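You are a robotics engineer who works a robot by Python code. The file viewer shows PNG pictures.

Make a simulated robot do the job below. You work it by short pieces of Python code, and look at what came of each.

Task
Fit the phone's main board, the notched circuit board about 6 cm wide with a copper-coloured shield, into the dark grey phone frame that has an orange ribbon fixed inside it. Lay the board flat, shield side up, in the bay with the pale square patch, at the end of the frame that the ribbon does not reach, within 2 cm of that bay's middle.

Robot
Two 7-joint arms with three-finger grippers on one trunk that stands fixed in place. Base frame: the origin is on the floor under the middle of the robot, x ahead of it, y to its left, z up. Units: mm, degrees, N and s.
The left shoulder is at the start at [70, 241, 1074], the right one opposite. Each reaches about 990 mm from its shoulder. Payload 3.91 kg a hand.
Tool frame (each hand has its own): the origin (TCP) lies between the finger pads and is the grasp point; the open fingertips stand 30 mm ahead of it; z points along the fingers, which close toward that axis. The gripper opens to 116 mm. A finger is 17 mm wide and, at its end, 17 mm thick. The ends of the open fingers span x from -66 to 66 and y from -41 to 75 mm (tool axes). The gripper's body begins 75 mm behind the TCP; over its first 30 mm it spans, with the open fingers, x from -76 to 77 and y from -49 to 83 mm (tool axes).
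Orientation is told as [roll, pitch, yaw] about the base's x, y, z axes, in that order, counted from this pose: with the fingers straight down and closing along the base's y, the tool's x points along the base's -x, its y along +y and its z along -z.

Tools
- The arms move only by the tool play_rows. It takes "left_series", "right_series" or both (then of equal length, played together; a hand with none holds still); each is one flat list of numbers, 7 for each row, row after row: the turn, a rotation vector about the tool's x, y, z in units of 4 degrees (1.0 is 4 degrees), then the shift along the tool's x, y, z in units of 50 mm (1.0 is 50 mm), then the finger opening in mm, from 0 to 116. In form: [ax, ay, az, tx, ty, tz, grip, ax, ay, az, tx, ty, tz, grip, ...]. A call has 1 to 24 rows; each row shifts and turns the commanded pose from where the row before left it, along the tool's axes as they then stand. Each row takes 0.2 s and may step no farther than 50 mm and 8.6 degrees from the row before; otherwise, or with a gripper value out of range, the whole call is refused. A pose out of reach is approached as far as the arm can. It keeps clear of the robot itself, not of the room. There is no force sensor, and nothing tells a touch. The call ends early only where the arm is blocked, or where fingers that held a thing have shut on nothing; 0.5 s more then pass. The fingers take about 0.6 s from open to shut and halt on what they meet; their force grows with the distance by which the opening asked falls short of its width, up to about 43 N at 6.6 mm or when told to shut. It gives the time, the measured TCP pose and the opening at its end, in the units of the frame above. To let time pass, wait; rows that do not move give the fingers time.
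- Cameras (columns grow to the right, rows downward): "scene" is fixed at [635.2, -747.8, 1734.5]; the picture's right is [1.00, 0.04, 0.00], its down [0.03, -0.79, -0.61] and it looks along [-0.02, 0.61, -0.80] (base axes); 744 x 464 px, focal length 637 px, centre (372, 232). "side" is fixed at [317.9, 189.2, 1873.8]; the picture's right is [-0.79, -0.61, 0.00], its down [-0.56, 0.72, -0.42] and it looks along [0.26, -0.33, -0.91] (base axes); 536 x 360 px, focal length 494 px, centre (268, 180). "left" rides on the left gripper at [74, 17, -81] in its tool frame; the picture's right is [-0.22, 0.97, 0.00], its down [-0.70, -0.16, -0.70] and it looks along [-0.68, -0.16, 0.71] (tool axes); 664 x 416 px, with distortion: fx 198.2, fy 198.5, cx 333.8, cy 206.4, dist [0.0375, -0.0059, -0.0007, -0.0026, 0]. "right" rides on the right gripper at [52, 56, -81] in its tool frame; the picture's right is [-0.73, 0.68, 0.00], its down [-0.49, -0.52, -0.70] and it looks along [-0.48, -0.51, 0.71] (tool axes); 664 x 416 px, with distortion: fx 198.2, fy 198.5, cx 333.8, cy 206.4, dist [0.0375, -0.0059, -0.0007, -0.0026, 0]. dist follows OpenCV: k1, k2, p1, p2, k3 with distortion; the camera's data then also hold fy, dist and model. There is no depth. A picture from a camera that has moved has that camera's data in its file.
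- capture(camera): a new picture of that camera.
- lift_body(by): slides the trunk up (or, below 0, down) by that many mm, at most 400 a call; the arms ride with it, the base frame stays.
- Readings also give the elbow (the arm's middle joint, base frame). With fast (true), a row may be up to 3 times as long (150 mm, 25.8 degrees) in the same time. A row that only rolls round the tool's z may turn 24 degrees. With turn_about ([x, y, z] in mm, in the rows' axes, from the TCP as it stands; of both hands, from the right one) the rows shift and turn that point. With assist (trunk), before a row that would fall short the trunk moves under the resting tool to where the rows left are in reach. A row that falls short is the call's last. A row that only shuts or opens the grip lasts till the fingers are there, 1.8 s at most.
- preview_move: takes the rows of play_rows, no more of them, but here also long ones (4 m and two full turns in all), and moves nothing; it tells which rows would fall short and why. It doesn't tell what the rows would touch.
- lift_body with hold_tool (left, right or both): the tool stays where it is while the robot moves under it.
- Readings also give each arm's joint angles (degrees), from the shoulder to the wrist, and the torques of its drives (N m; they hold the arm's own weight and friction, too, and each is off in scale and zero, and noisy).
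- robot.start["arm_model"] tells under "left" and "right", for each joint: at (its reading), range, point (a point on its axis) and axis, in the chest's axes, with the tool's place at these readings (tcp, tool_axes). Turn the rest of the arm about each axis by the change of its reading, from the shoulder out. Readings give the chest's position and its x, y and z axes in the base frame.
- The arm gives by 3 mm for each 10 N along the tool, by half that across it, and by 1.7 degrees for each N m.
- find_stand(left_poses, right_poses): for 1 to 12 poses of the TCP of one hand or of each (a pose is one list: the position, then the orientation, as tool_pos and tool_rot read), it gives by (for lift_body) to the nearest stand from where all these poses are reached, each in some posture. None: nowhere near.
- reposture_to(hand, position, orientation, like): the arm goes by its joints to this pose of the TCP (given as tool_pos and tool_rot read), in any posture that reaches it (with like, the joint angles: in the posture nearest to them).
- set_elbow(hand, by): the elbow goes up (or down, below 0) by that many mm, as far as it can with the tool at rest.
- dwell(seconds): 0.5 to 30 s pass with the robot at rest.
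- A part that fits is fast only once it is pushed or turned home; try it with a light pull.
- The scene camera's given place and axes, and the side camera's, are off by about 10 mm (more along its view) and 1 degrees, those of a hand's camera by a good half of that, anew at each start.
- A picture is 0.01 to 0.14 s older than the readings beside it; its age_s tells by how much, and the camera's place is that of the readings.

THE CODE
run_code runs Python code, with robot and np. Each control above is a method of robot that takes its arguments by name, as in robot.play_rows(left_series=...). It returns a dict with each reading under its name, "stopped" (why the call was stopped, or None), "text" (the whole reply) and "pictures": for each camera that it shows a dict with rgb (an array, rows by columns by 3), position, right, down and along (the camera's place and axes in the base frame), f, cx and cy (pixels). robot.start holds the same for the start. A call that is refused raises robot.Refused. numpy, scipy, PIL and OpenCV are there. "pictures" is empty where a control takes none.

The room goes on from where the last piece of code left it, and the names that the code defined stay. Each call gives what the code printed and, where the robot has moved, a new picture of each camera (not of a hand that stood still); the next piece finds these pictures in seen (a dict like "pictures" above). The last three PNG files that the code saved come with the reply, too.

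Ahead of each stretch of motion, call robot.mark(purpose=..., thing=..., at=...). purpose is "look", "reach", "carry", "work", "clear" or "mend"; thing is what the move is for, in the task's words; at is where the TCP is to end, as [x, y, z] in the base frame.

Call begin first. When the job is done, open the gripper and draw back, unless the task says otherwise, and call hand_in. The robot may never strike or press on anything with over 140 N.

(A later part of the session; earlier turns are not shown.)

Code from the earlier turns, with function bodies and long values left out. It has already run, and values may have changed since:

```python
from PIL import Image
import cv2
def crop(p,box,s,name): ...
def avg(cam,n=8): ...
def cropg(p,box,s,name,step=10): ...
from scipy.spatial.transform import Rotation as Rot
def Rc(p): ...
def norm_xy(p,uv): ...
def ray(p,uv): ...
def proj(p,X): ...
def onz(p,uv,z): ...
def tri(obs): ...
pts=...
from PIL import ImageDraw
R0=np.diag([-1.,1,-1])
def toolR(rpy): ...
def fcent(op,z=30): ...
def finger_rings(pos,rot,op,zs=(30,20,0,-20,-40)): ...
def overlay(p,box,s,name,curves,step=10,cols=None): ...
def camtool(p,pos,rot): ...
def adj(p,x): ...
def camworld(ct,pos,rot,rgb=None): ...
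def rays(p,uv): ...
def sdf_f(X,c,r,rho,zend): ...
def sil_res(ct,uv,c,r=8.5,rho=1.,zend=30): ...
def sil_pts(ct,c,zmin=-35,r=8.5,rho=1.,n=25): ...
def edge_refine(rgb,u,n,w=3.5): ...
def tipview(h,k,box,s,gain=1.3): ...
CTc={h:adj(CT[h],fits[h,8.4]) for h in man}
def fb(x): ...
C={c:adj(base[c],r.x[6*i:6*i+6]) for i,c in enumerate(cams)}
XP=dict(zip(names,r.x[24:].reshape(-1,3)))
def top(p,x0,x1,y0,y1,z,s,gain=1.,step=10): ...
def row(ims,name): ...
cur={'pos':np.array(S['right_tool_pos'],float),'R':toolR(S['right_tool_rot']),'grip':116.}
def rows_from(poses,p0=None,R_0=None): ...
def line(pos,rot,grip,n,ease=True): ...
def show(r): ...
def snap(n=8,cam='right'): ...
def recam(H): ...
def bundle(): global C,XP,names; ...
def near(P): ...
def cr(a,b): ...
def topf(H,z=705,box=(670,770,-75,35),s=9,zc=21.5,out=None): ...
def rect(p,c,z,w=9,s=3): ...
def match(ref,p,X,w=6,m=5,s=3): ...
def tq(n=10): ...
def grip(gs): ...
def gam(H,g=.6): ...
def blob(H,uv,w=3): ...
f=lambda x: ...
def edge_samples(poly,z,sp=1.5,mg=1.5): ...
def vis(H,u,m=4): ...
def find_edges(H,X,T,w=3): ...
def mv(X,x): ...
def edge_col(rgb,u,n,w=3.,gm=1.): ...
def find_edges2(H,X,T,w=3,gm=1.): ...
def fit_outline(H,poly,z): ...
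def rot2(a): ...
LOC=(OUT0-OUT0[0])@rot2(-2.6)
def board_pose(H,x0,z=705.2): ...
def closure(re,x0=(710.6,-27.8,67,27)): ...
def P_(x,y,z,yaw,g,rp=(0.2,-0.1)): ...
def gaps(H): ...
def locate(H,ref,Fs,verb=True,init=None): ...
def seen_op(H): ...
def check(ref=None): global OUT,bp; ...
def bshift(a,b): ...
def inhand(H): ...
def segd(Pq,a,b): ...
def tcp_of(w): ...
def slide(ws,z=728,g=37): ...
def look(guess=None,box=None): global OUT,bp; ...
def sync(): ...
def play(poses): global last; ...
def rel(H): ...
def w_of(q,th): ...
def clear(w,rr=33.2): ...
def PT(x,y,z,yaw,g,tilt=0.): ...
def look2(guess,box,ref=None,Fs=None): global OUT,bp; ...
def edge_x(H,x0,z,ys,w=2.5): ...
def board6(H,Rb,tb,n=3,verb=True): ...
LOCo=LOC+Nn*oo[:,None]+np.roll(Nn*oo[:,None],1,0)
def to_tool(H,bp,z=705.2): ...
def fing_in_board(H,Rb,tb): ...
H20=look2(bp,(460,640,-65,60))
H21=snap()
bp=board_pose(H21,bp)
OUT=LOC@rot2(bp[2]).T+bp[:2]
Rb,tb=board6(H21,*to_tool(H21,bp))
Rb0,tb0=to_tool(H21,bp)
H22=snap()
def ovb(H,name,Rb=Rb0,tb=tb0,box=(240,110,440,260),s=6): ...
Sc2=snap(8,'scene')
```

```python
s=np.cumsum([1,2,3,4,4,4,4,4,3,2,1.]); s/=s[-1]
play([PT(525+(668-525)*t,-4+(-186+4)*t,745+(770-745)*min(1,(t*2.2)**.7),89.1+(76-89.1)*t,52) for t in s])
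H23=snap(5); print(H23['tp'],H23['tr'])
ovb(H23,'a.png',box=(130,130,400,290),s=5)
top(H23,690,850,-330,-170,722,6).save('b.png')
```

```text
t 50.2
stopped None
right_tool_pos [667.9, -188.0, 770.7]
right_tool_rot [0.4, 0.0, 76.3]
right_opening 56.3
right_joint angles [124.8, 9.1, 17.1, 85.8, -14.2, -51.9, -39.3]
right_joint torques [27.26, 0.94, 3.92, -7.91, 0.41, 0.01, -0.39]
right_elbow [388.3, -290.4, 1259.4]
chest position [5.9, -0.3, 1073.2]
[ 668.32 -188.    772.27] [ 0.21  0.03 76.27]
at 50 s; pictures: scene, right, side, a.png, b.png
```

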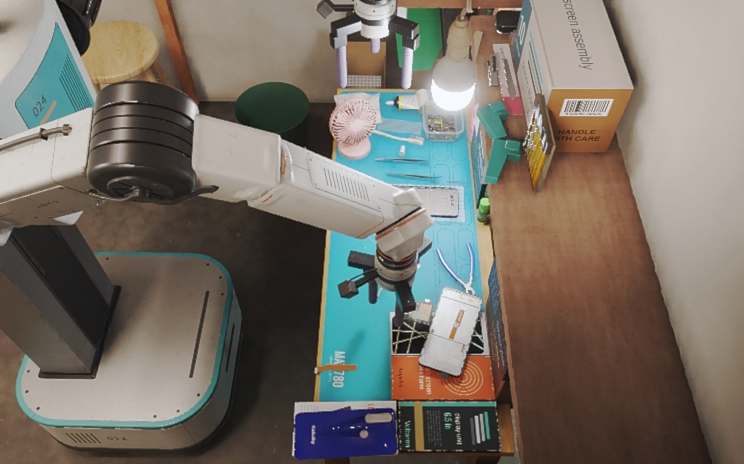

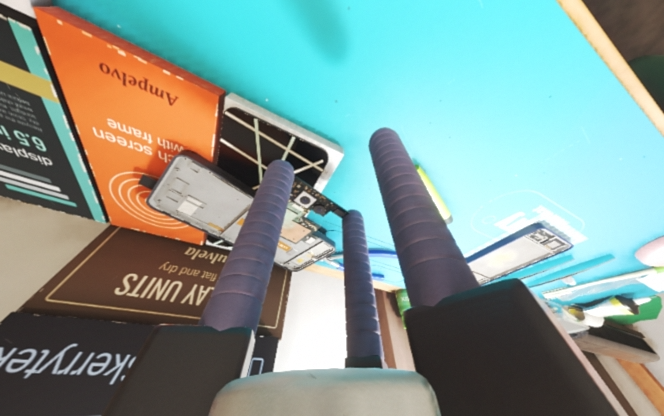

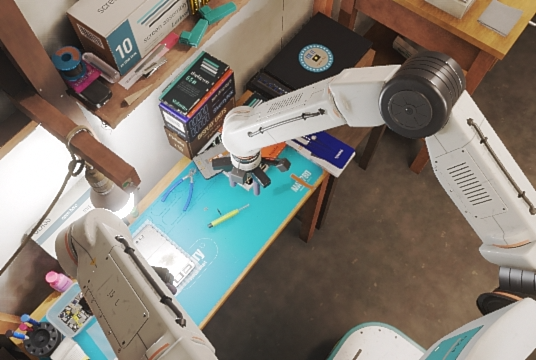

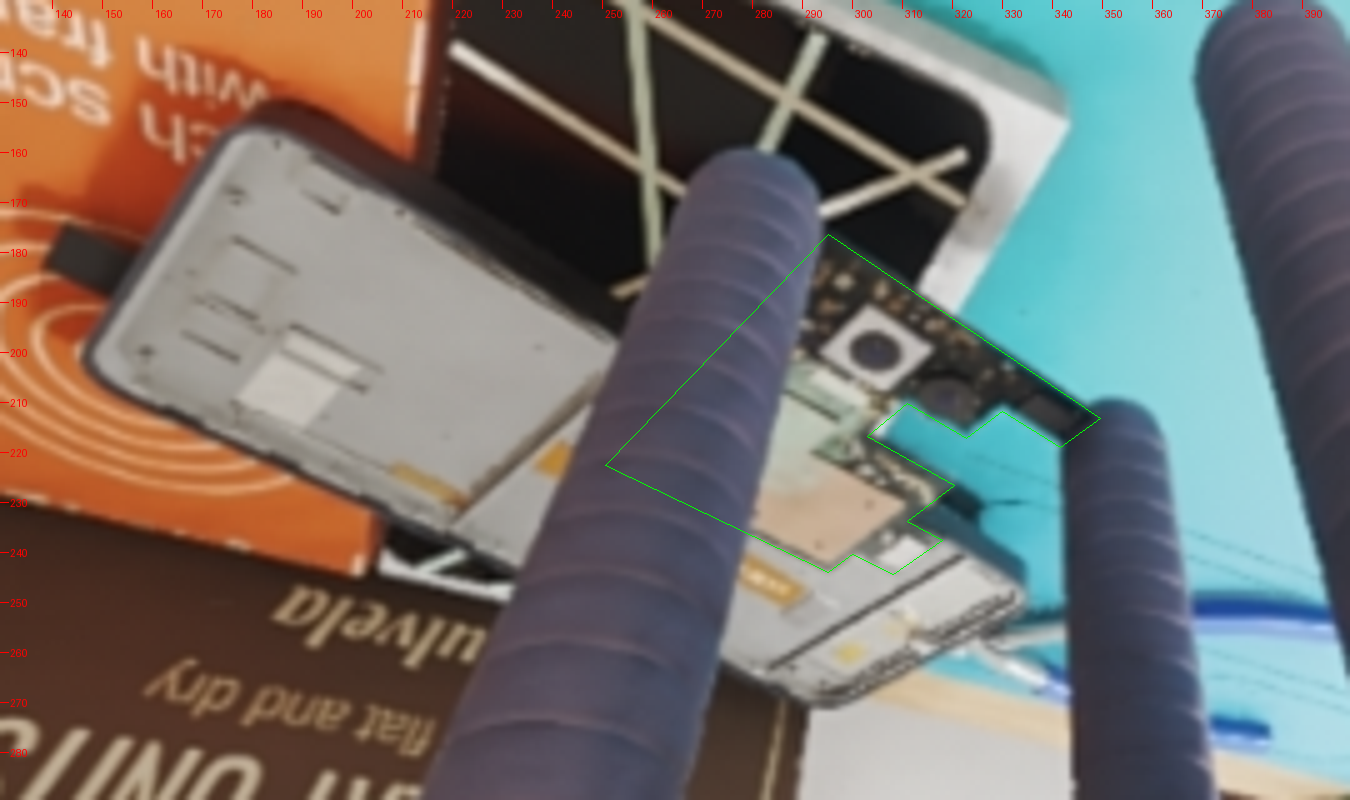

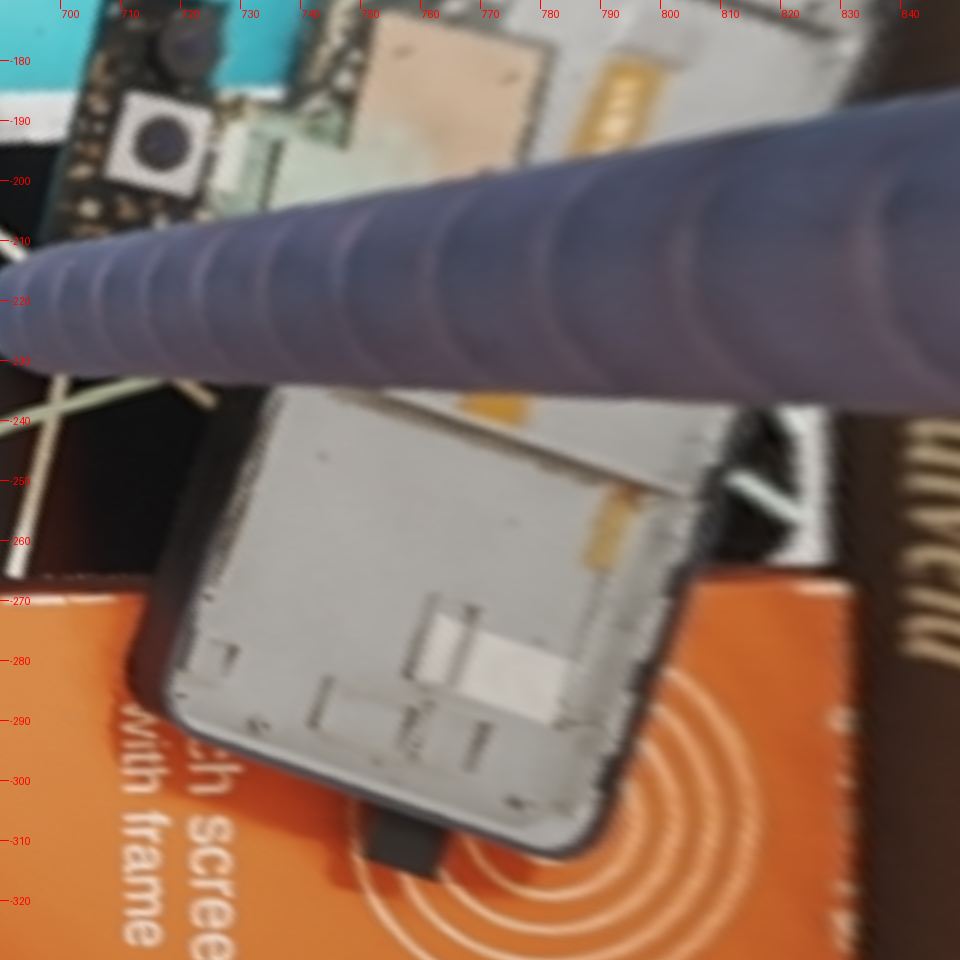

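```python
def topr(p,c,ang,w,h,z,s,gain=1.):
    a=(np.arange(int(2*w*s))+.5)/s-w; b=h-(np.arange(int(2*h*s))+.5)/s; Aa,Bb=np.meshgrid(a,b)
    XY=np.c_[Aa.ravel(),Bb.ravel()]@rot2(ang).T+c; uv=proj(p,np.c_[XY,np.full(len(XY),z)]).astype(np.float32)
    im=cv2.remap(p['rgb'],uv[:,0].reshape(Aa.shape),uv[:,1].reshape(Aa.shape),cv2.INTER_CUBIC)
    im=Image.fromarray(np.clip(im*float(gain),0,255).astype(np.uint8)); d=ImageDraw.Draw(im)
    for x in range(-100,101,10):
        d.text(((x+w)*s+2,2),str(x),fill='red'); d.text((2,(h-x)*s-10),str(x),fill='red')
        for y in range(-100,101,10): X_,Y_=(x+w)*s,(h-y)*s; d.line([X_-3,Y_,X_+3,Y_],fill='red'); d.line([X_,Y_-3,X_,Y_+3],fill='red')
    return im
BC=np.array([757.,-270]); BA=-18
for z,nm in ((722.3,'a.png'),(726.5,'b.png')):
    row([topr(p,BC,BA,48,48,z,6.5) for p in (H23,C['scene'],C['side'])],nm)
print(tri([(H23,(343.8,154)),(C['scene'],pts['boxc']['scene']),(C['right'],pts['boxc']['right'])]),XP['boxc'])
print(tri([(H23,(299.7,260)),(C['H1'],pts['gold1']['H1']),(C['scene'],pts['gold1']['scene']),(C['side'],pts['gold1']['side'])]),XP['gold1'])
print(tri([(H23,(215.3,226.3)),(C['scene'],pts['gold3']['scene']),(C['side'],pts['gold3']['side']),(C['left'],pts['gold3']['left'])]),XP['gold3'])
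```

```text
(array([ 663.12, -184.5 ,  716.94]), [0.8, 0.4, 0.4]) [ 663.25 -184.03  716.03]
(array([ 810.64, -160.57,  722.29]), [0.8, 0.7, 0.3, 0.1]) [ 810.44 -160.24  721.68]
(array([ 790.28, -257.46,  722.62]), [0.6, 0.6, 0.9, 1.3]) [ 790.27 -257.32  722.94]
at 50 s; pictures: a.png, b.png
```

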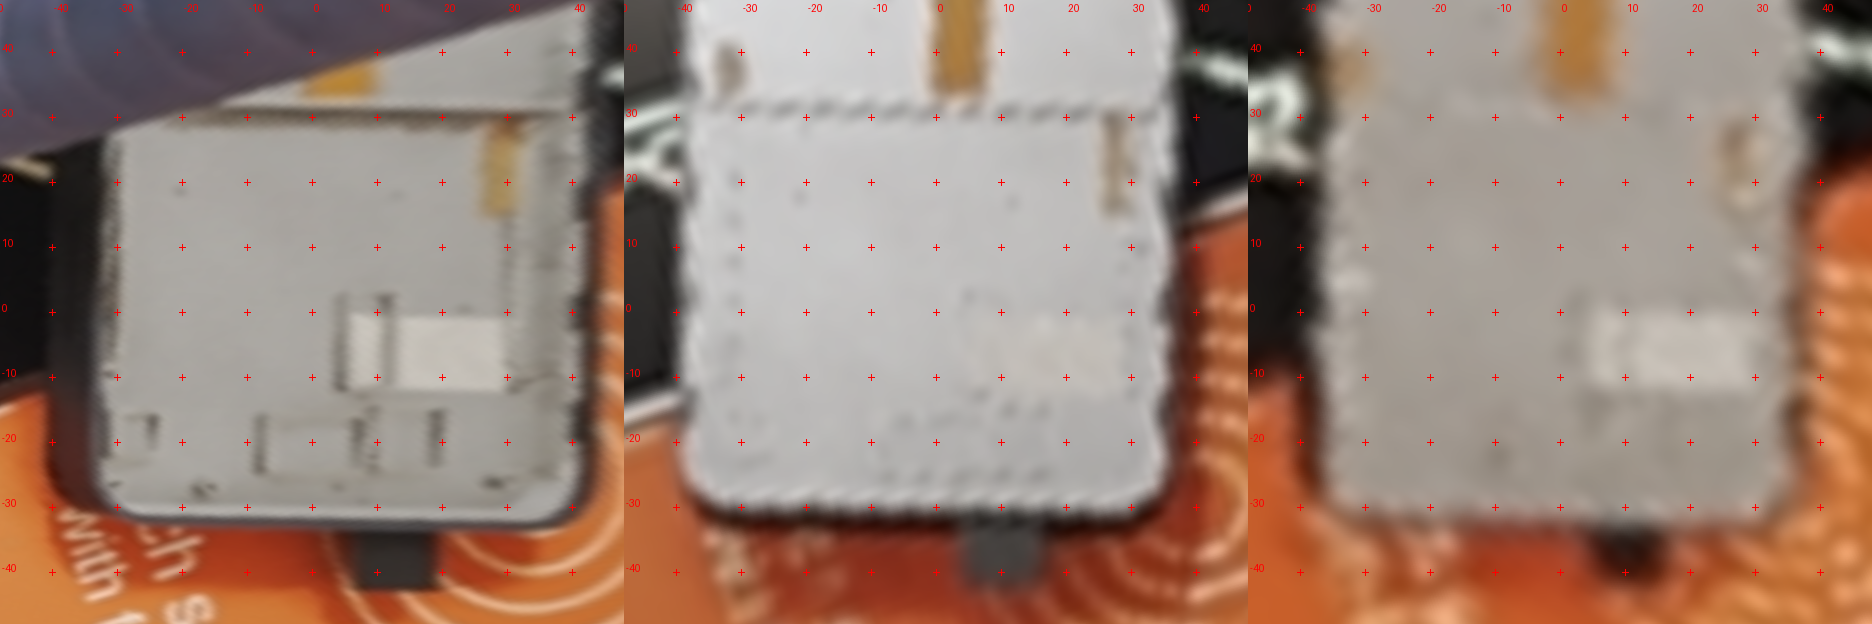

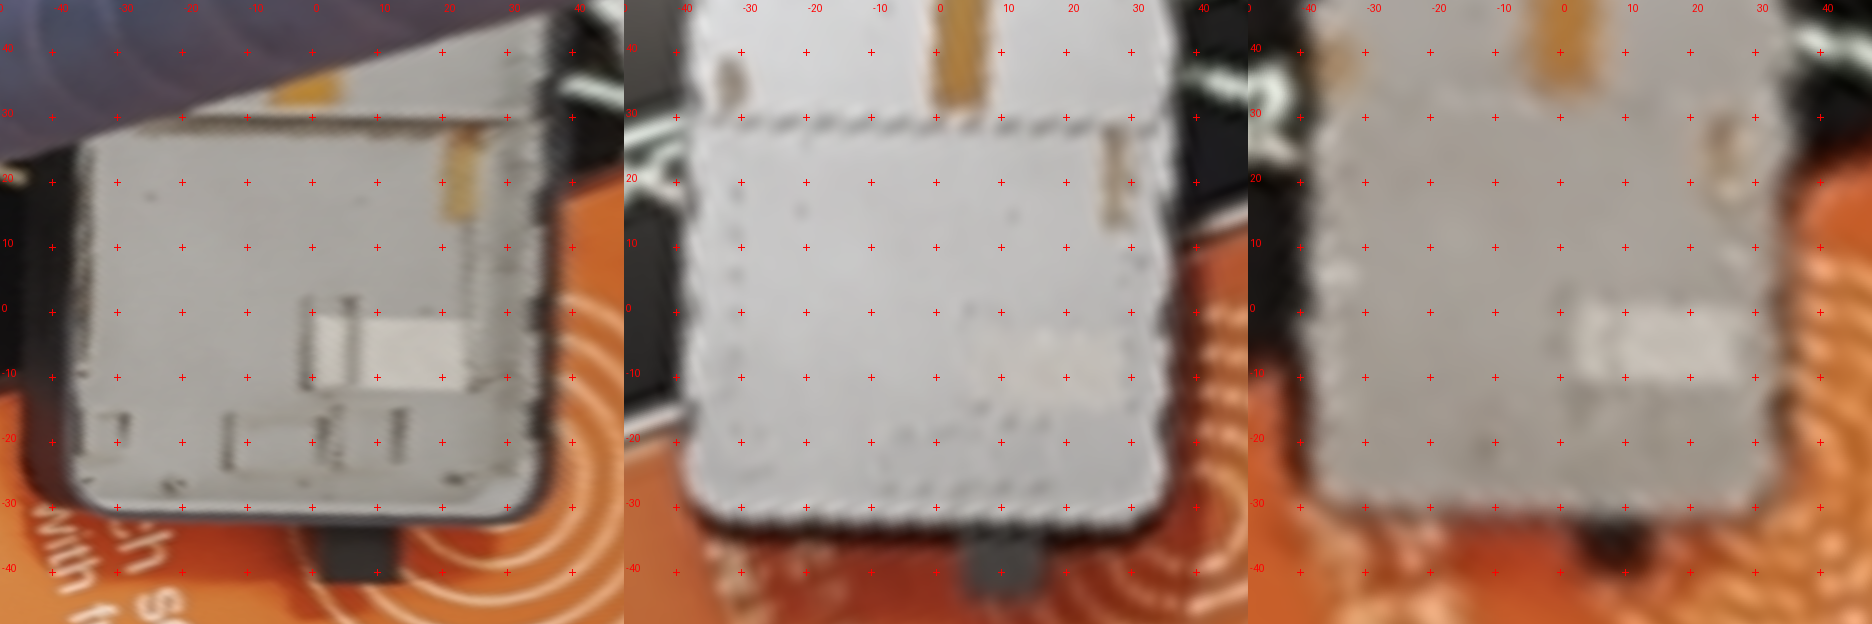

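```python
BA=-18.8; BC=np.array([757.,-270])+rot2(-18)@[-1,0]
def place_pose(tilt,zedge,da=0,db=0):
    Rz=Rot.from_euler('z',BA,degrees=True).as_matrix()
    RB=Rz@Rot.from_euler('y',tilt,degrees=True).as_matrix()@Rot.from_euler('z',90,degrees=True).as_matrix()
    E=np.r_[BC+rot2(BA)@[29+da,db],zedge+1.1]; tB=E-RB@[24.9,0,0]
    R=RB@Rb0.T; return tB-R@tb0,R
p,R=place_pose(14,724); print(p,Rot.from_matrix(R@R0.T).as_euler('xyz',degrees=True),(fcent(56.4,22.8)@R.T+p)-[0,0,8.5])
O3=np.array([0.,1.5,-2.5]); tgt=p+O3+[0,0,8]
rv=Rot.from_matrix(cur['R'].T@R).as_rotvec(); s=np.cumsum([1,2,3,3,3,2,1,.4]); s/=s[-1]
ps=[(cur['pos']+(tgt-cur['pos'])*t+[0,0,7*np.sin(np.pi*t**1.5)],cur['R']@Rot.from_rotvec(rv*t).as_matrix(),52) for t in s]
for q,Q,g in ps: print((np.c_[LOC,np.full(14,-1.1)]@Rb0.T@Q.T+Q@tb0+q-O3)[:,2].min().round(1),end=' ')
t_=robot.preview_move(right_series=rows_from(ps))['text']; print(t_)
if 'every row is in reach' in t_:
    play(ps); H24=snap(5); print(H24['tp'],H24['tr'])
    ovb(H24,'a.png',box=(200,130,470,290),s=5)
    row([topr(H24,BC,BA,60,70,z,6) for z in (723,726.5)],'b.png')
    Sc3=snap(8,'scene'); cropg(Sc3,(390,300,500,400),9,'c.png')
```

```text
[ 722.32 -259.5   761.56] [13.82 -0.15 71.9 ] [[ 683.28 -246.7   739.69]
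 [ 743.98 -233.06  726.63]
 [ 724.23 -293.48  726.46]]
750.4 749.3 748.4 746.7 741.9 736.5 733.3 732.0 every row is in reach
t 52.8
stopped None
right_tool_pos [722.0, -259.1, 764.7]
right_tool_rot [14.2, -0.3, 72.0]
right_opening 56.3
right_joint angles [109.1, 14.1, 21.1, 54.6, 2.9, -84.9, -40.8]
right_joint torques [30.16, -0.9, 4.27, -9.07, 0.53, -0.1, -0.35]
right_elbow [422.2, -319.7, 1164.3]
chest position [6.2, -0.6, 1073.2]
[ 722.6  -258.74  766.  ] [14.   -0.19 71.81]
at 53 s; pictures: scene, right, side, a.png, b.png, c.png
```

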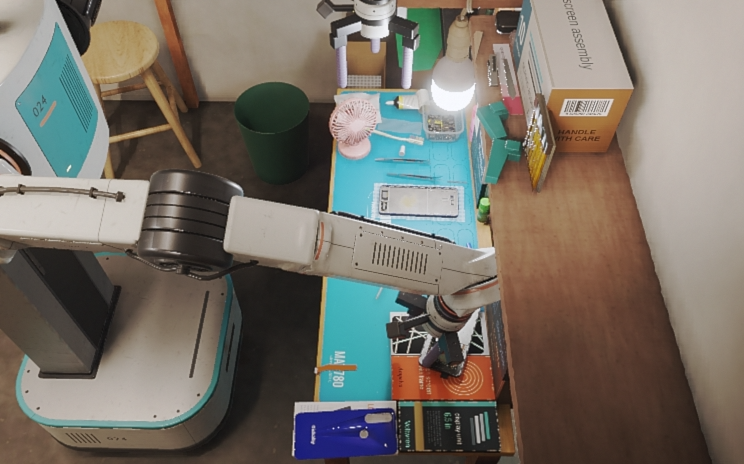

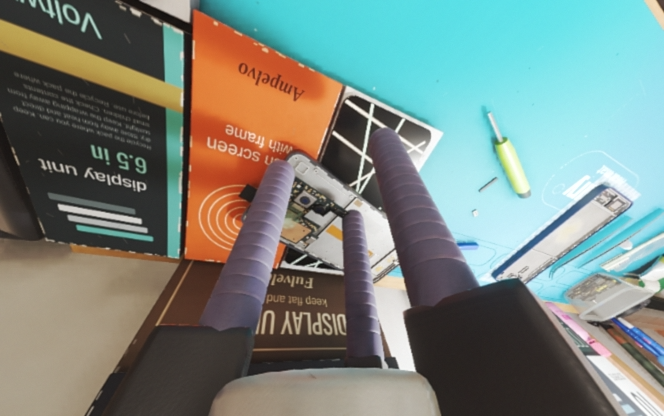

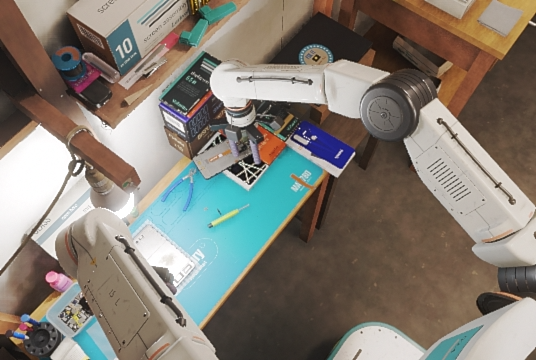

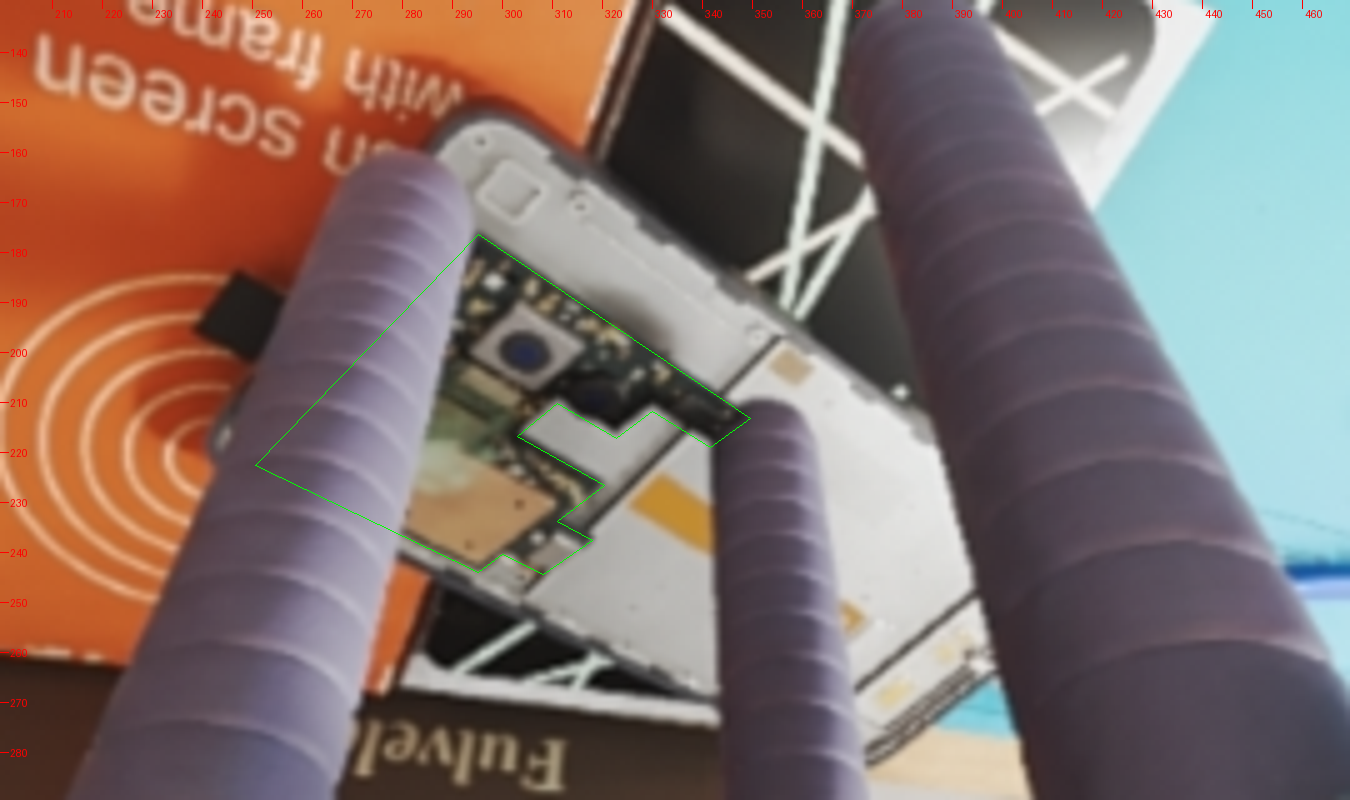

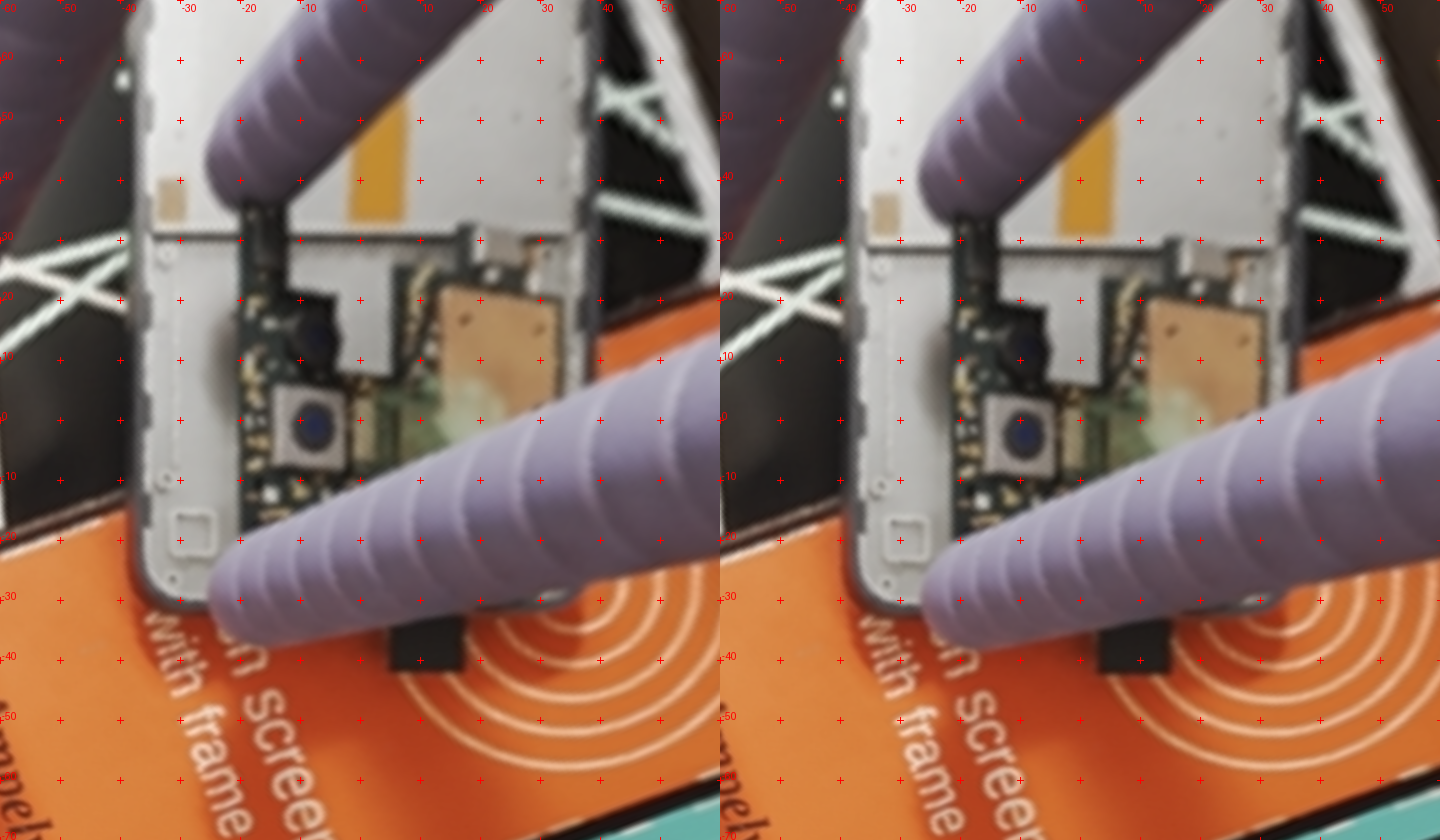

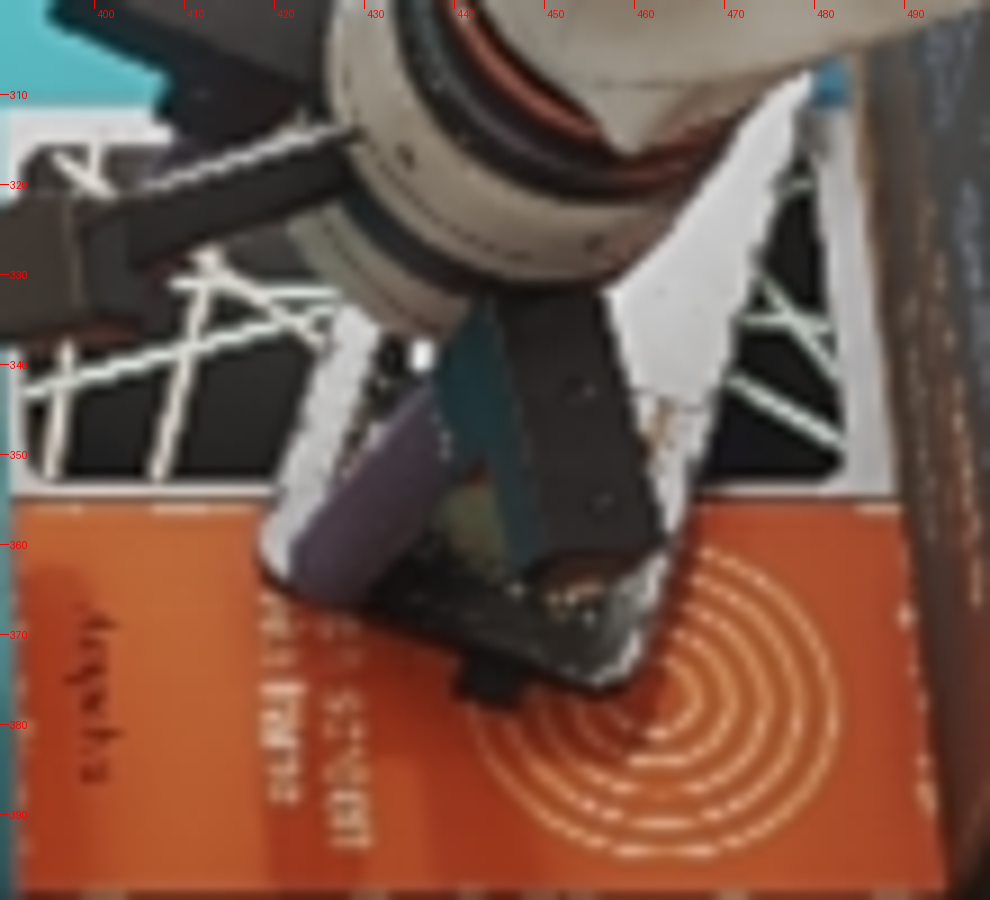

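```python
def in_bay(H):
    R=toolR(H['tr']); W=(np.c_[LOC[[0,1,3,12,13]],np.full(5,-1.1)]@Rb0.T+tb0)@R.T+H['tp']
    print('corners a,b,z',np.c_[(W[:,:2]-BC)@rot2(BA),W[:,2]].round(1).tolist())
in_bay(H24)
p0=cur['pos'].copy(); d=np.array([-0.4,-0.4,-3.8])
play([(p0+d*t,cur['R'],52) for t in (.45,.8,1)])
H25=snap(5); print(H25['tp'],H25['tr']); in_bay(H25)
FF=[np.r_[BC+rot2(BA)@v,723] for v in ([-28,-19],[-32,-10],[-32,27],[-31,37],[3,35],[-31,-26])]+[onz(H24,uv,717) for uv in [(220,148),(250,158),(240,128),(270,138),(245,70),(275,82),(413,147),(355,130),(205,200)]]
H25l=locate(H25,H24,FF); in_bay(H25l)
ovb(H25,'a.png',box=(200,130,470,290),s=5)
Sc3=snap(8,'scene'); cropg(Sc3,(390,300,500,400),9,'c.png')
```

```text
corners a,b,z [[28.6, -24.2, 728.2], [28.8, 16.6, 728.2], [22.1, 25.6, 729.9], [-27.6, 24.0, 742.5], [-27.7, -24.2, 742.5]]
t 53.5
stopped None
right_tool_pos [720.9, -259.4, 762.7]
right_tool_rot [14.2, -0.3, 72.0]
right_opening 56.3
right_joint angles [109.0, 14.1, 21.0, 54.8, 2.7, -84.5, -40.9]
right_joint torques [30.29, -0.39, 4.17, -9.31, 0.55, -0.11, -0.38]
right_elbow [423.6, -317.4, 1162.1]
chest position [6.2, -0.6, 1073.2]
[ 720.96 -259.2   764.4 ] [13.99 -0.28 71.82]
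corners a,b,z [[27.2, -25.1, 726.6], [27.4, 15.7, 726.7], [20.7, 24.7, 728.4], [-29.0, 23.1, 740.9], [-29.1, -25.1, 740.8]]
seen pose [ 721.64 -258.53  764.01   13.85   -0.31   71.8 ] 13 rms 0.06 tips above mat [39.56 26.57 26.23]
corners a,b,z [[27.7, -24.2, 726.4], [27.9, 16.5, 726.5], [21.2, 25.5, 728.2], [-28.5, 24.0, 740.6], [-28.6, -24.3, 740.5]]
at 54 s; pictures: scene, side, a.png, c.png
```

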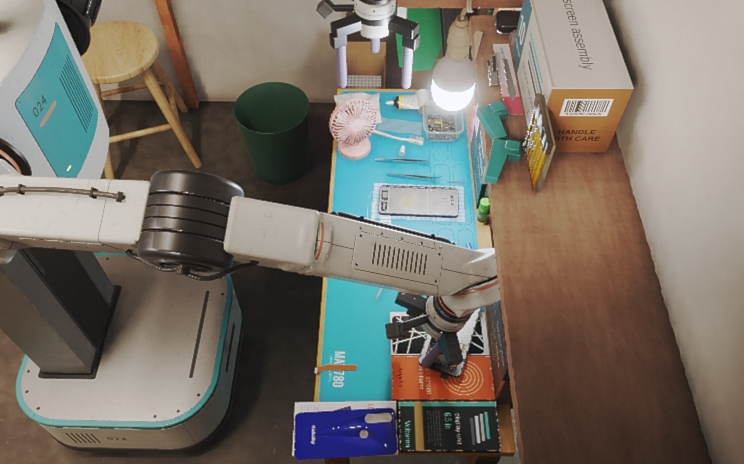

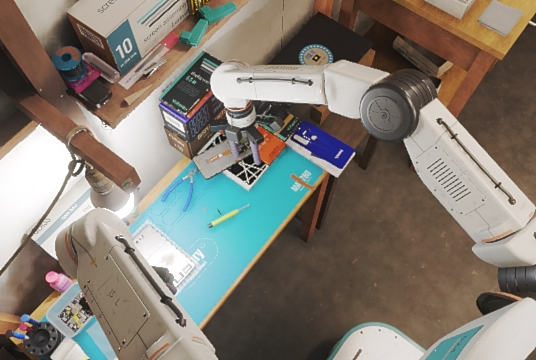

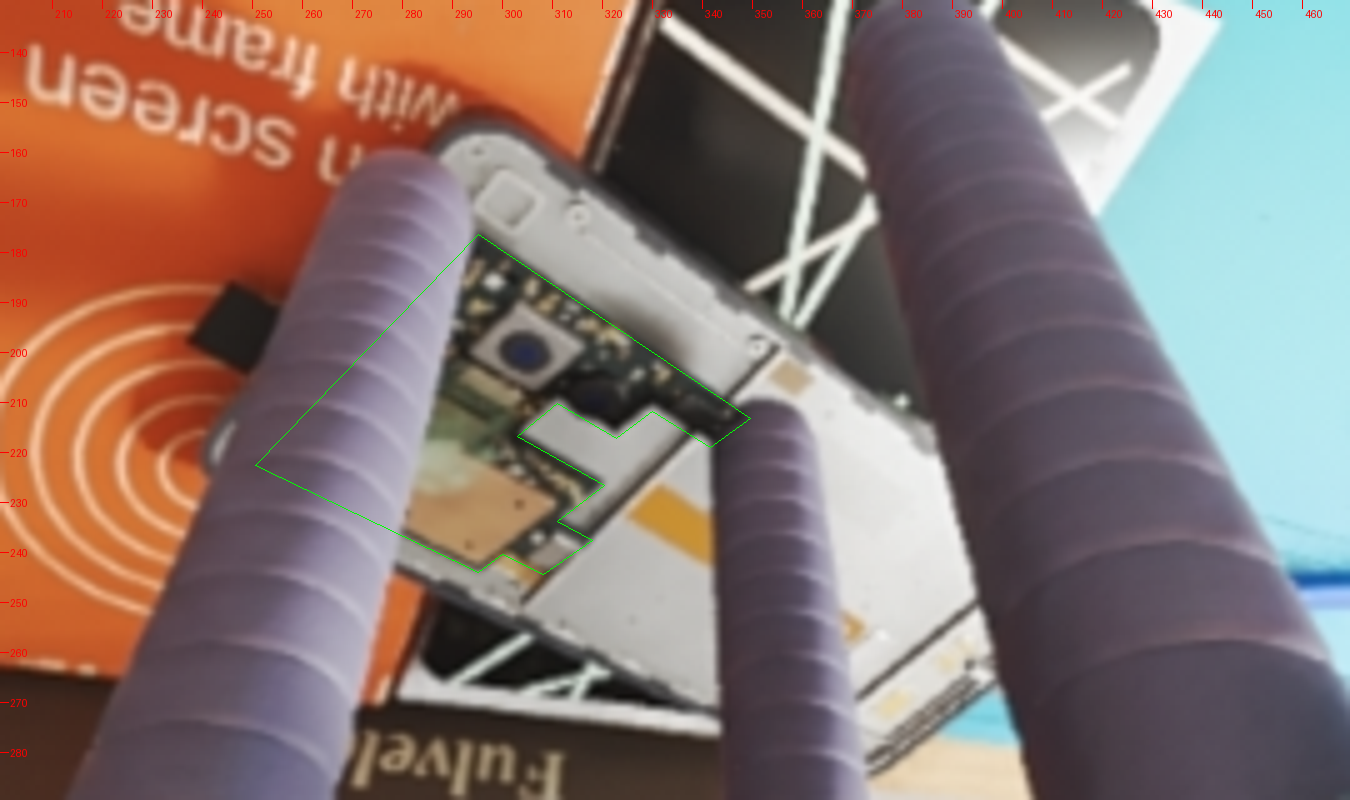

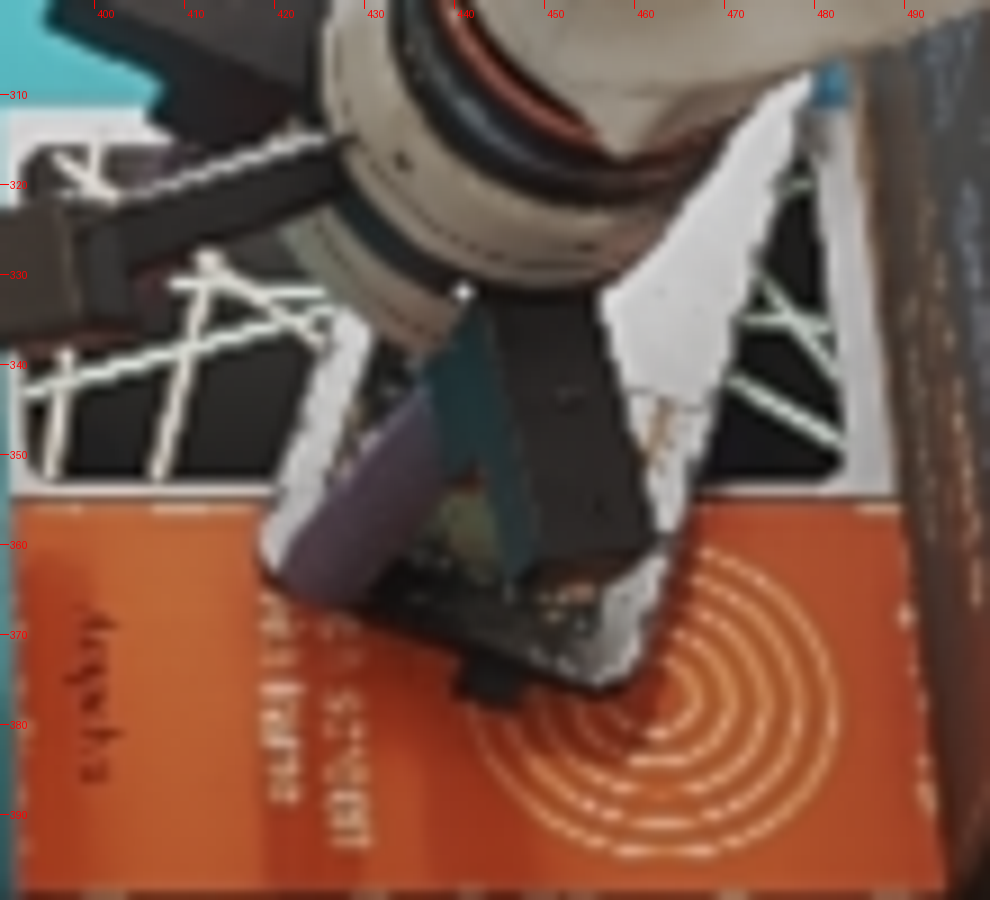

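```python
p0=cur['pos'].copy(); d=np.array([1.0,-0.8,-2.8])
play([(p0+d*t,cur['R'],52) for t in (.6,1)])
H26=snap(5); print(H26['tp'],H26['tr'])
H26l=locate(H26,H24,FF); in_bay(H26l)
ovb(H26,'a.png',box=(200,130,470,290),s=5)
```

```text
t 54.3
stopped None
right_tool_pos [722.7, -260.6, 760.2]
right_tool_rot [14.1, -0.3, 72.0]
right_opening 56.3
right_joint angles [108.5, 14.1, 21.0, 54.2, 2.8, -84.6, -41.1]
right_joint torques [29.9, -1.0, 4.52, -9.36, 0.71, -0.27, -0.39]
right_elbow [422.7, -322.3, 1158.5]
chest position [6.2, -0.6, 1073.2]
[ 722.88 -259.74  761.28] [13.99 -0.27 71.91]
seen pose [ 722.6  -259.69  760.93   13.94   -0.31   71.8 ] 12 rms 0.06 tips above mat [36.54 23.47 23.13]
corners a,b,z [[28.9, -25.0, 723.2], [29.2, 15.7, 723.3], [22.5, 24.7, 725.0], [-27.3, 23.2, 737.5], [-27.4, -25.1, 737.4]]
at 54 s; pictures: scene, side, a.png
```

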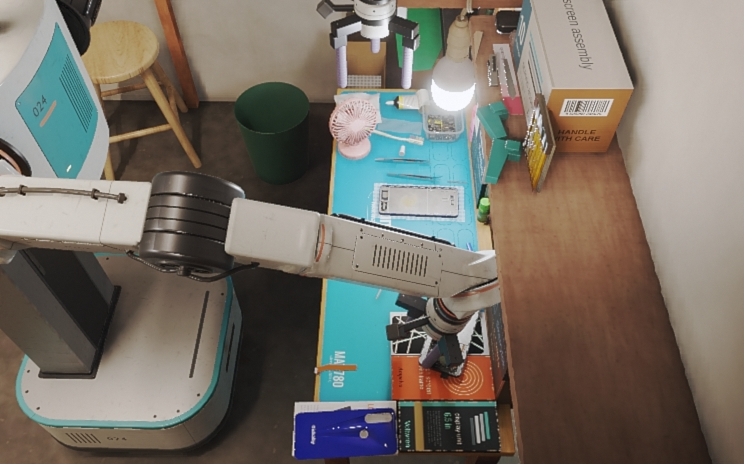

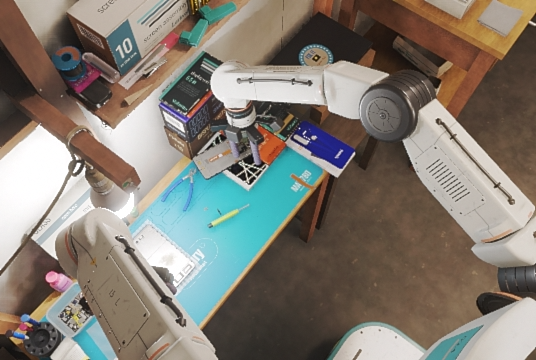

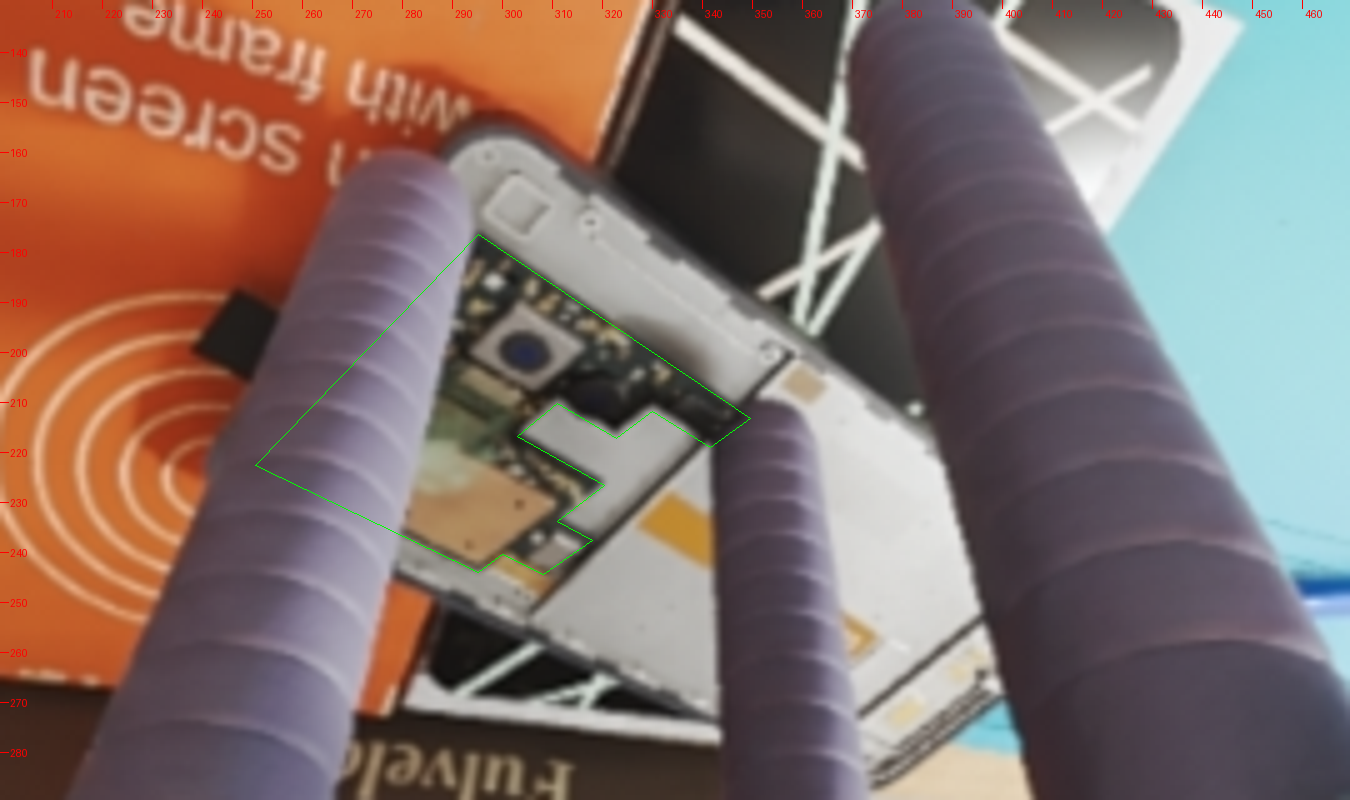

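```python
robot.mark(purpose='clear',thing='main board',at=[700,-240,795])
p0=cur['pos'].copy(); Rk=cur['R'].copy()
play([(p0,Rk,56),(p0,Rk,59.5),(p0,Rk,63)])
H27=snap(5); ovb(H27,'a.png',box=(200,130,470,290),s=5)
Sc3=snap(8,'scene'); cropg(Sc3,(390,300,500,400),9,'c.png')
H27l=locate(H27,H24,FF); topr(H27l,BC,BA,50,50,724,8).save('b.png')
```

```text
t 55.6
stopped None
right_tool_pos [722.9, -260.3, 760.3]
right_tool_rot [14.4, -0.4, 71.9]
right_opening 62.2
right_joint angles [108.3, 14.1, 21.1, 53.8, 3.0, -85.1, -41.0]
right_joint torques [30.14, -0.49, 4.03, -9.18, 0.6, -0.18, -0.36]
right_elbow [422.2, -318.9, 1156.2]
chest position [6.2, -0.6, 1073.2]
seen pose [ 723.14 -259.44  760.78   14.11   -0.14   71.8 ] 12 rms 0.08 tips above mat [37.24 22.84 22.67]
at 56 s; pictures: scene, right, side, a.png, c.png, b.png
```

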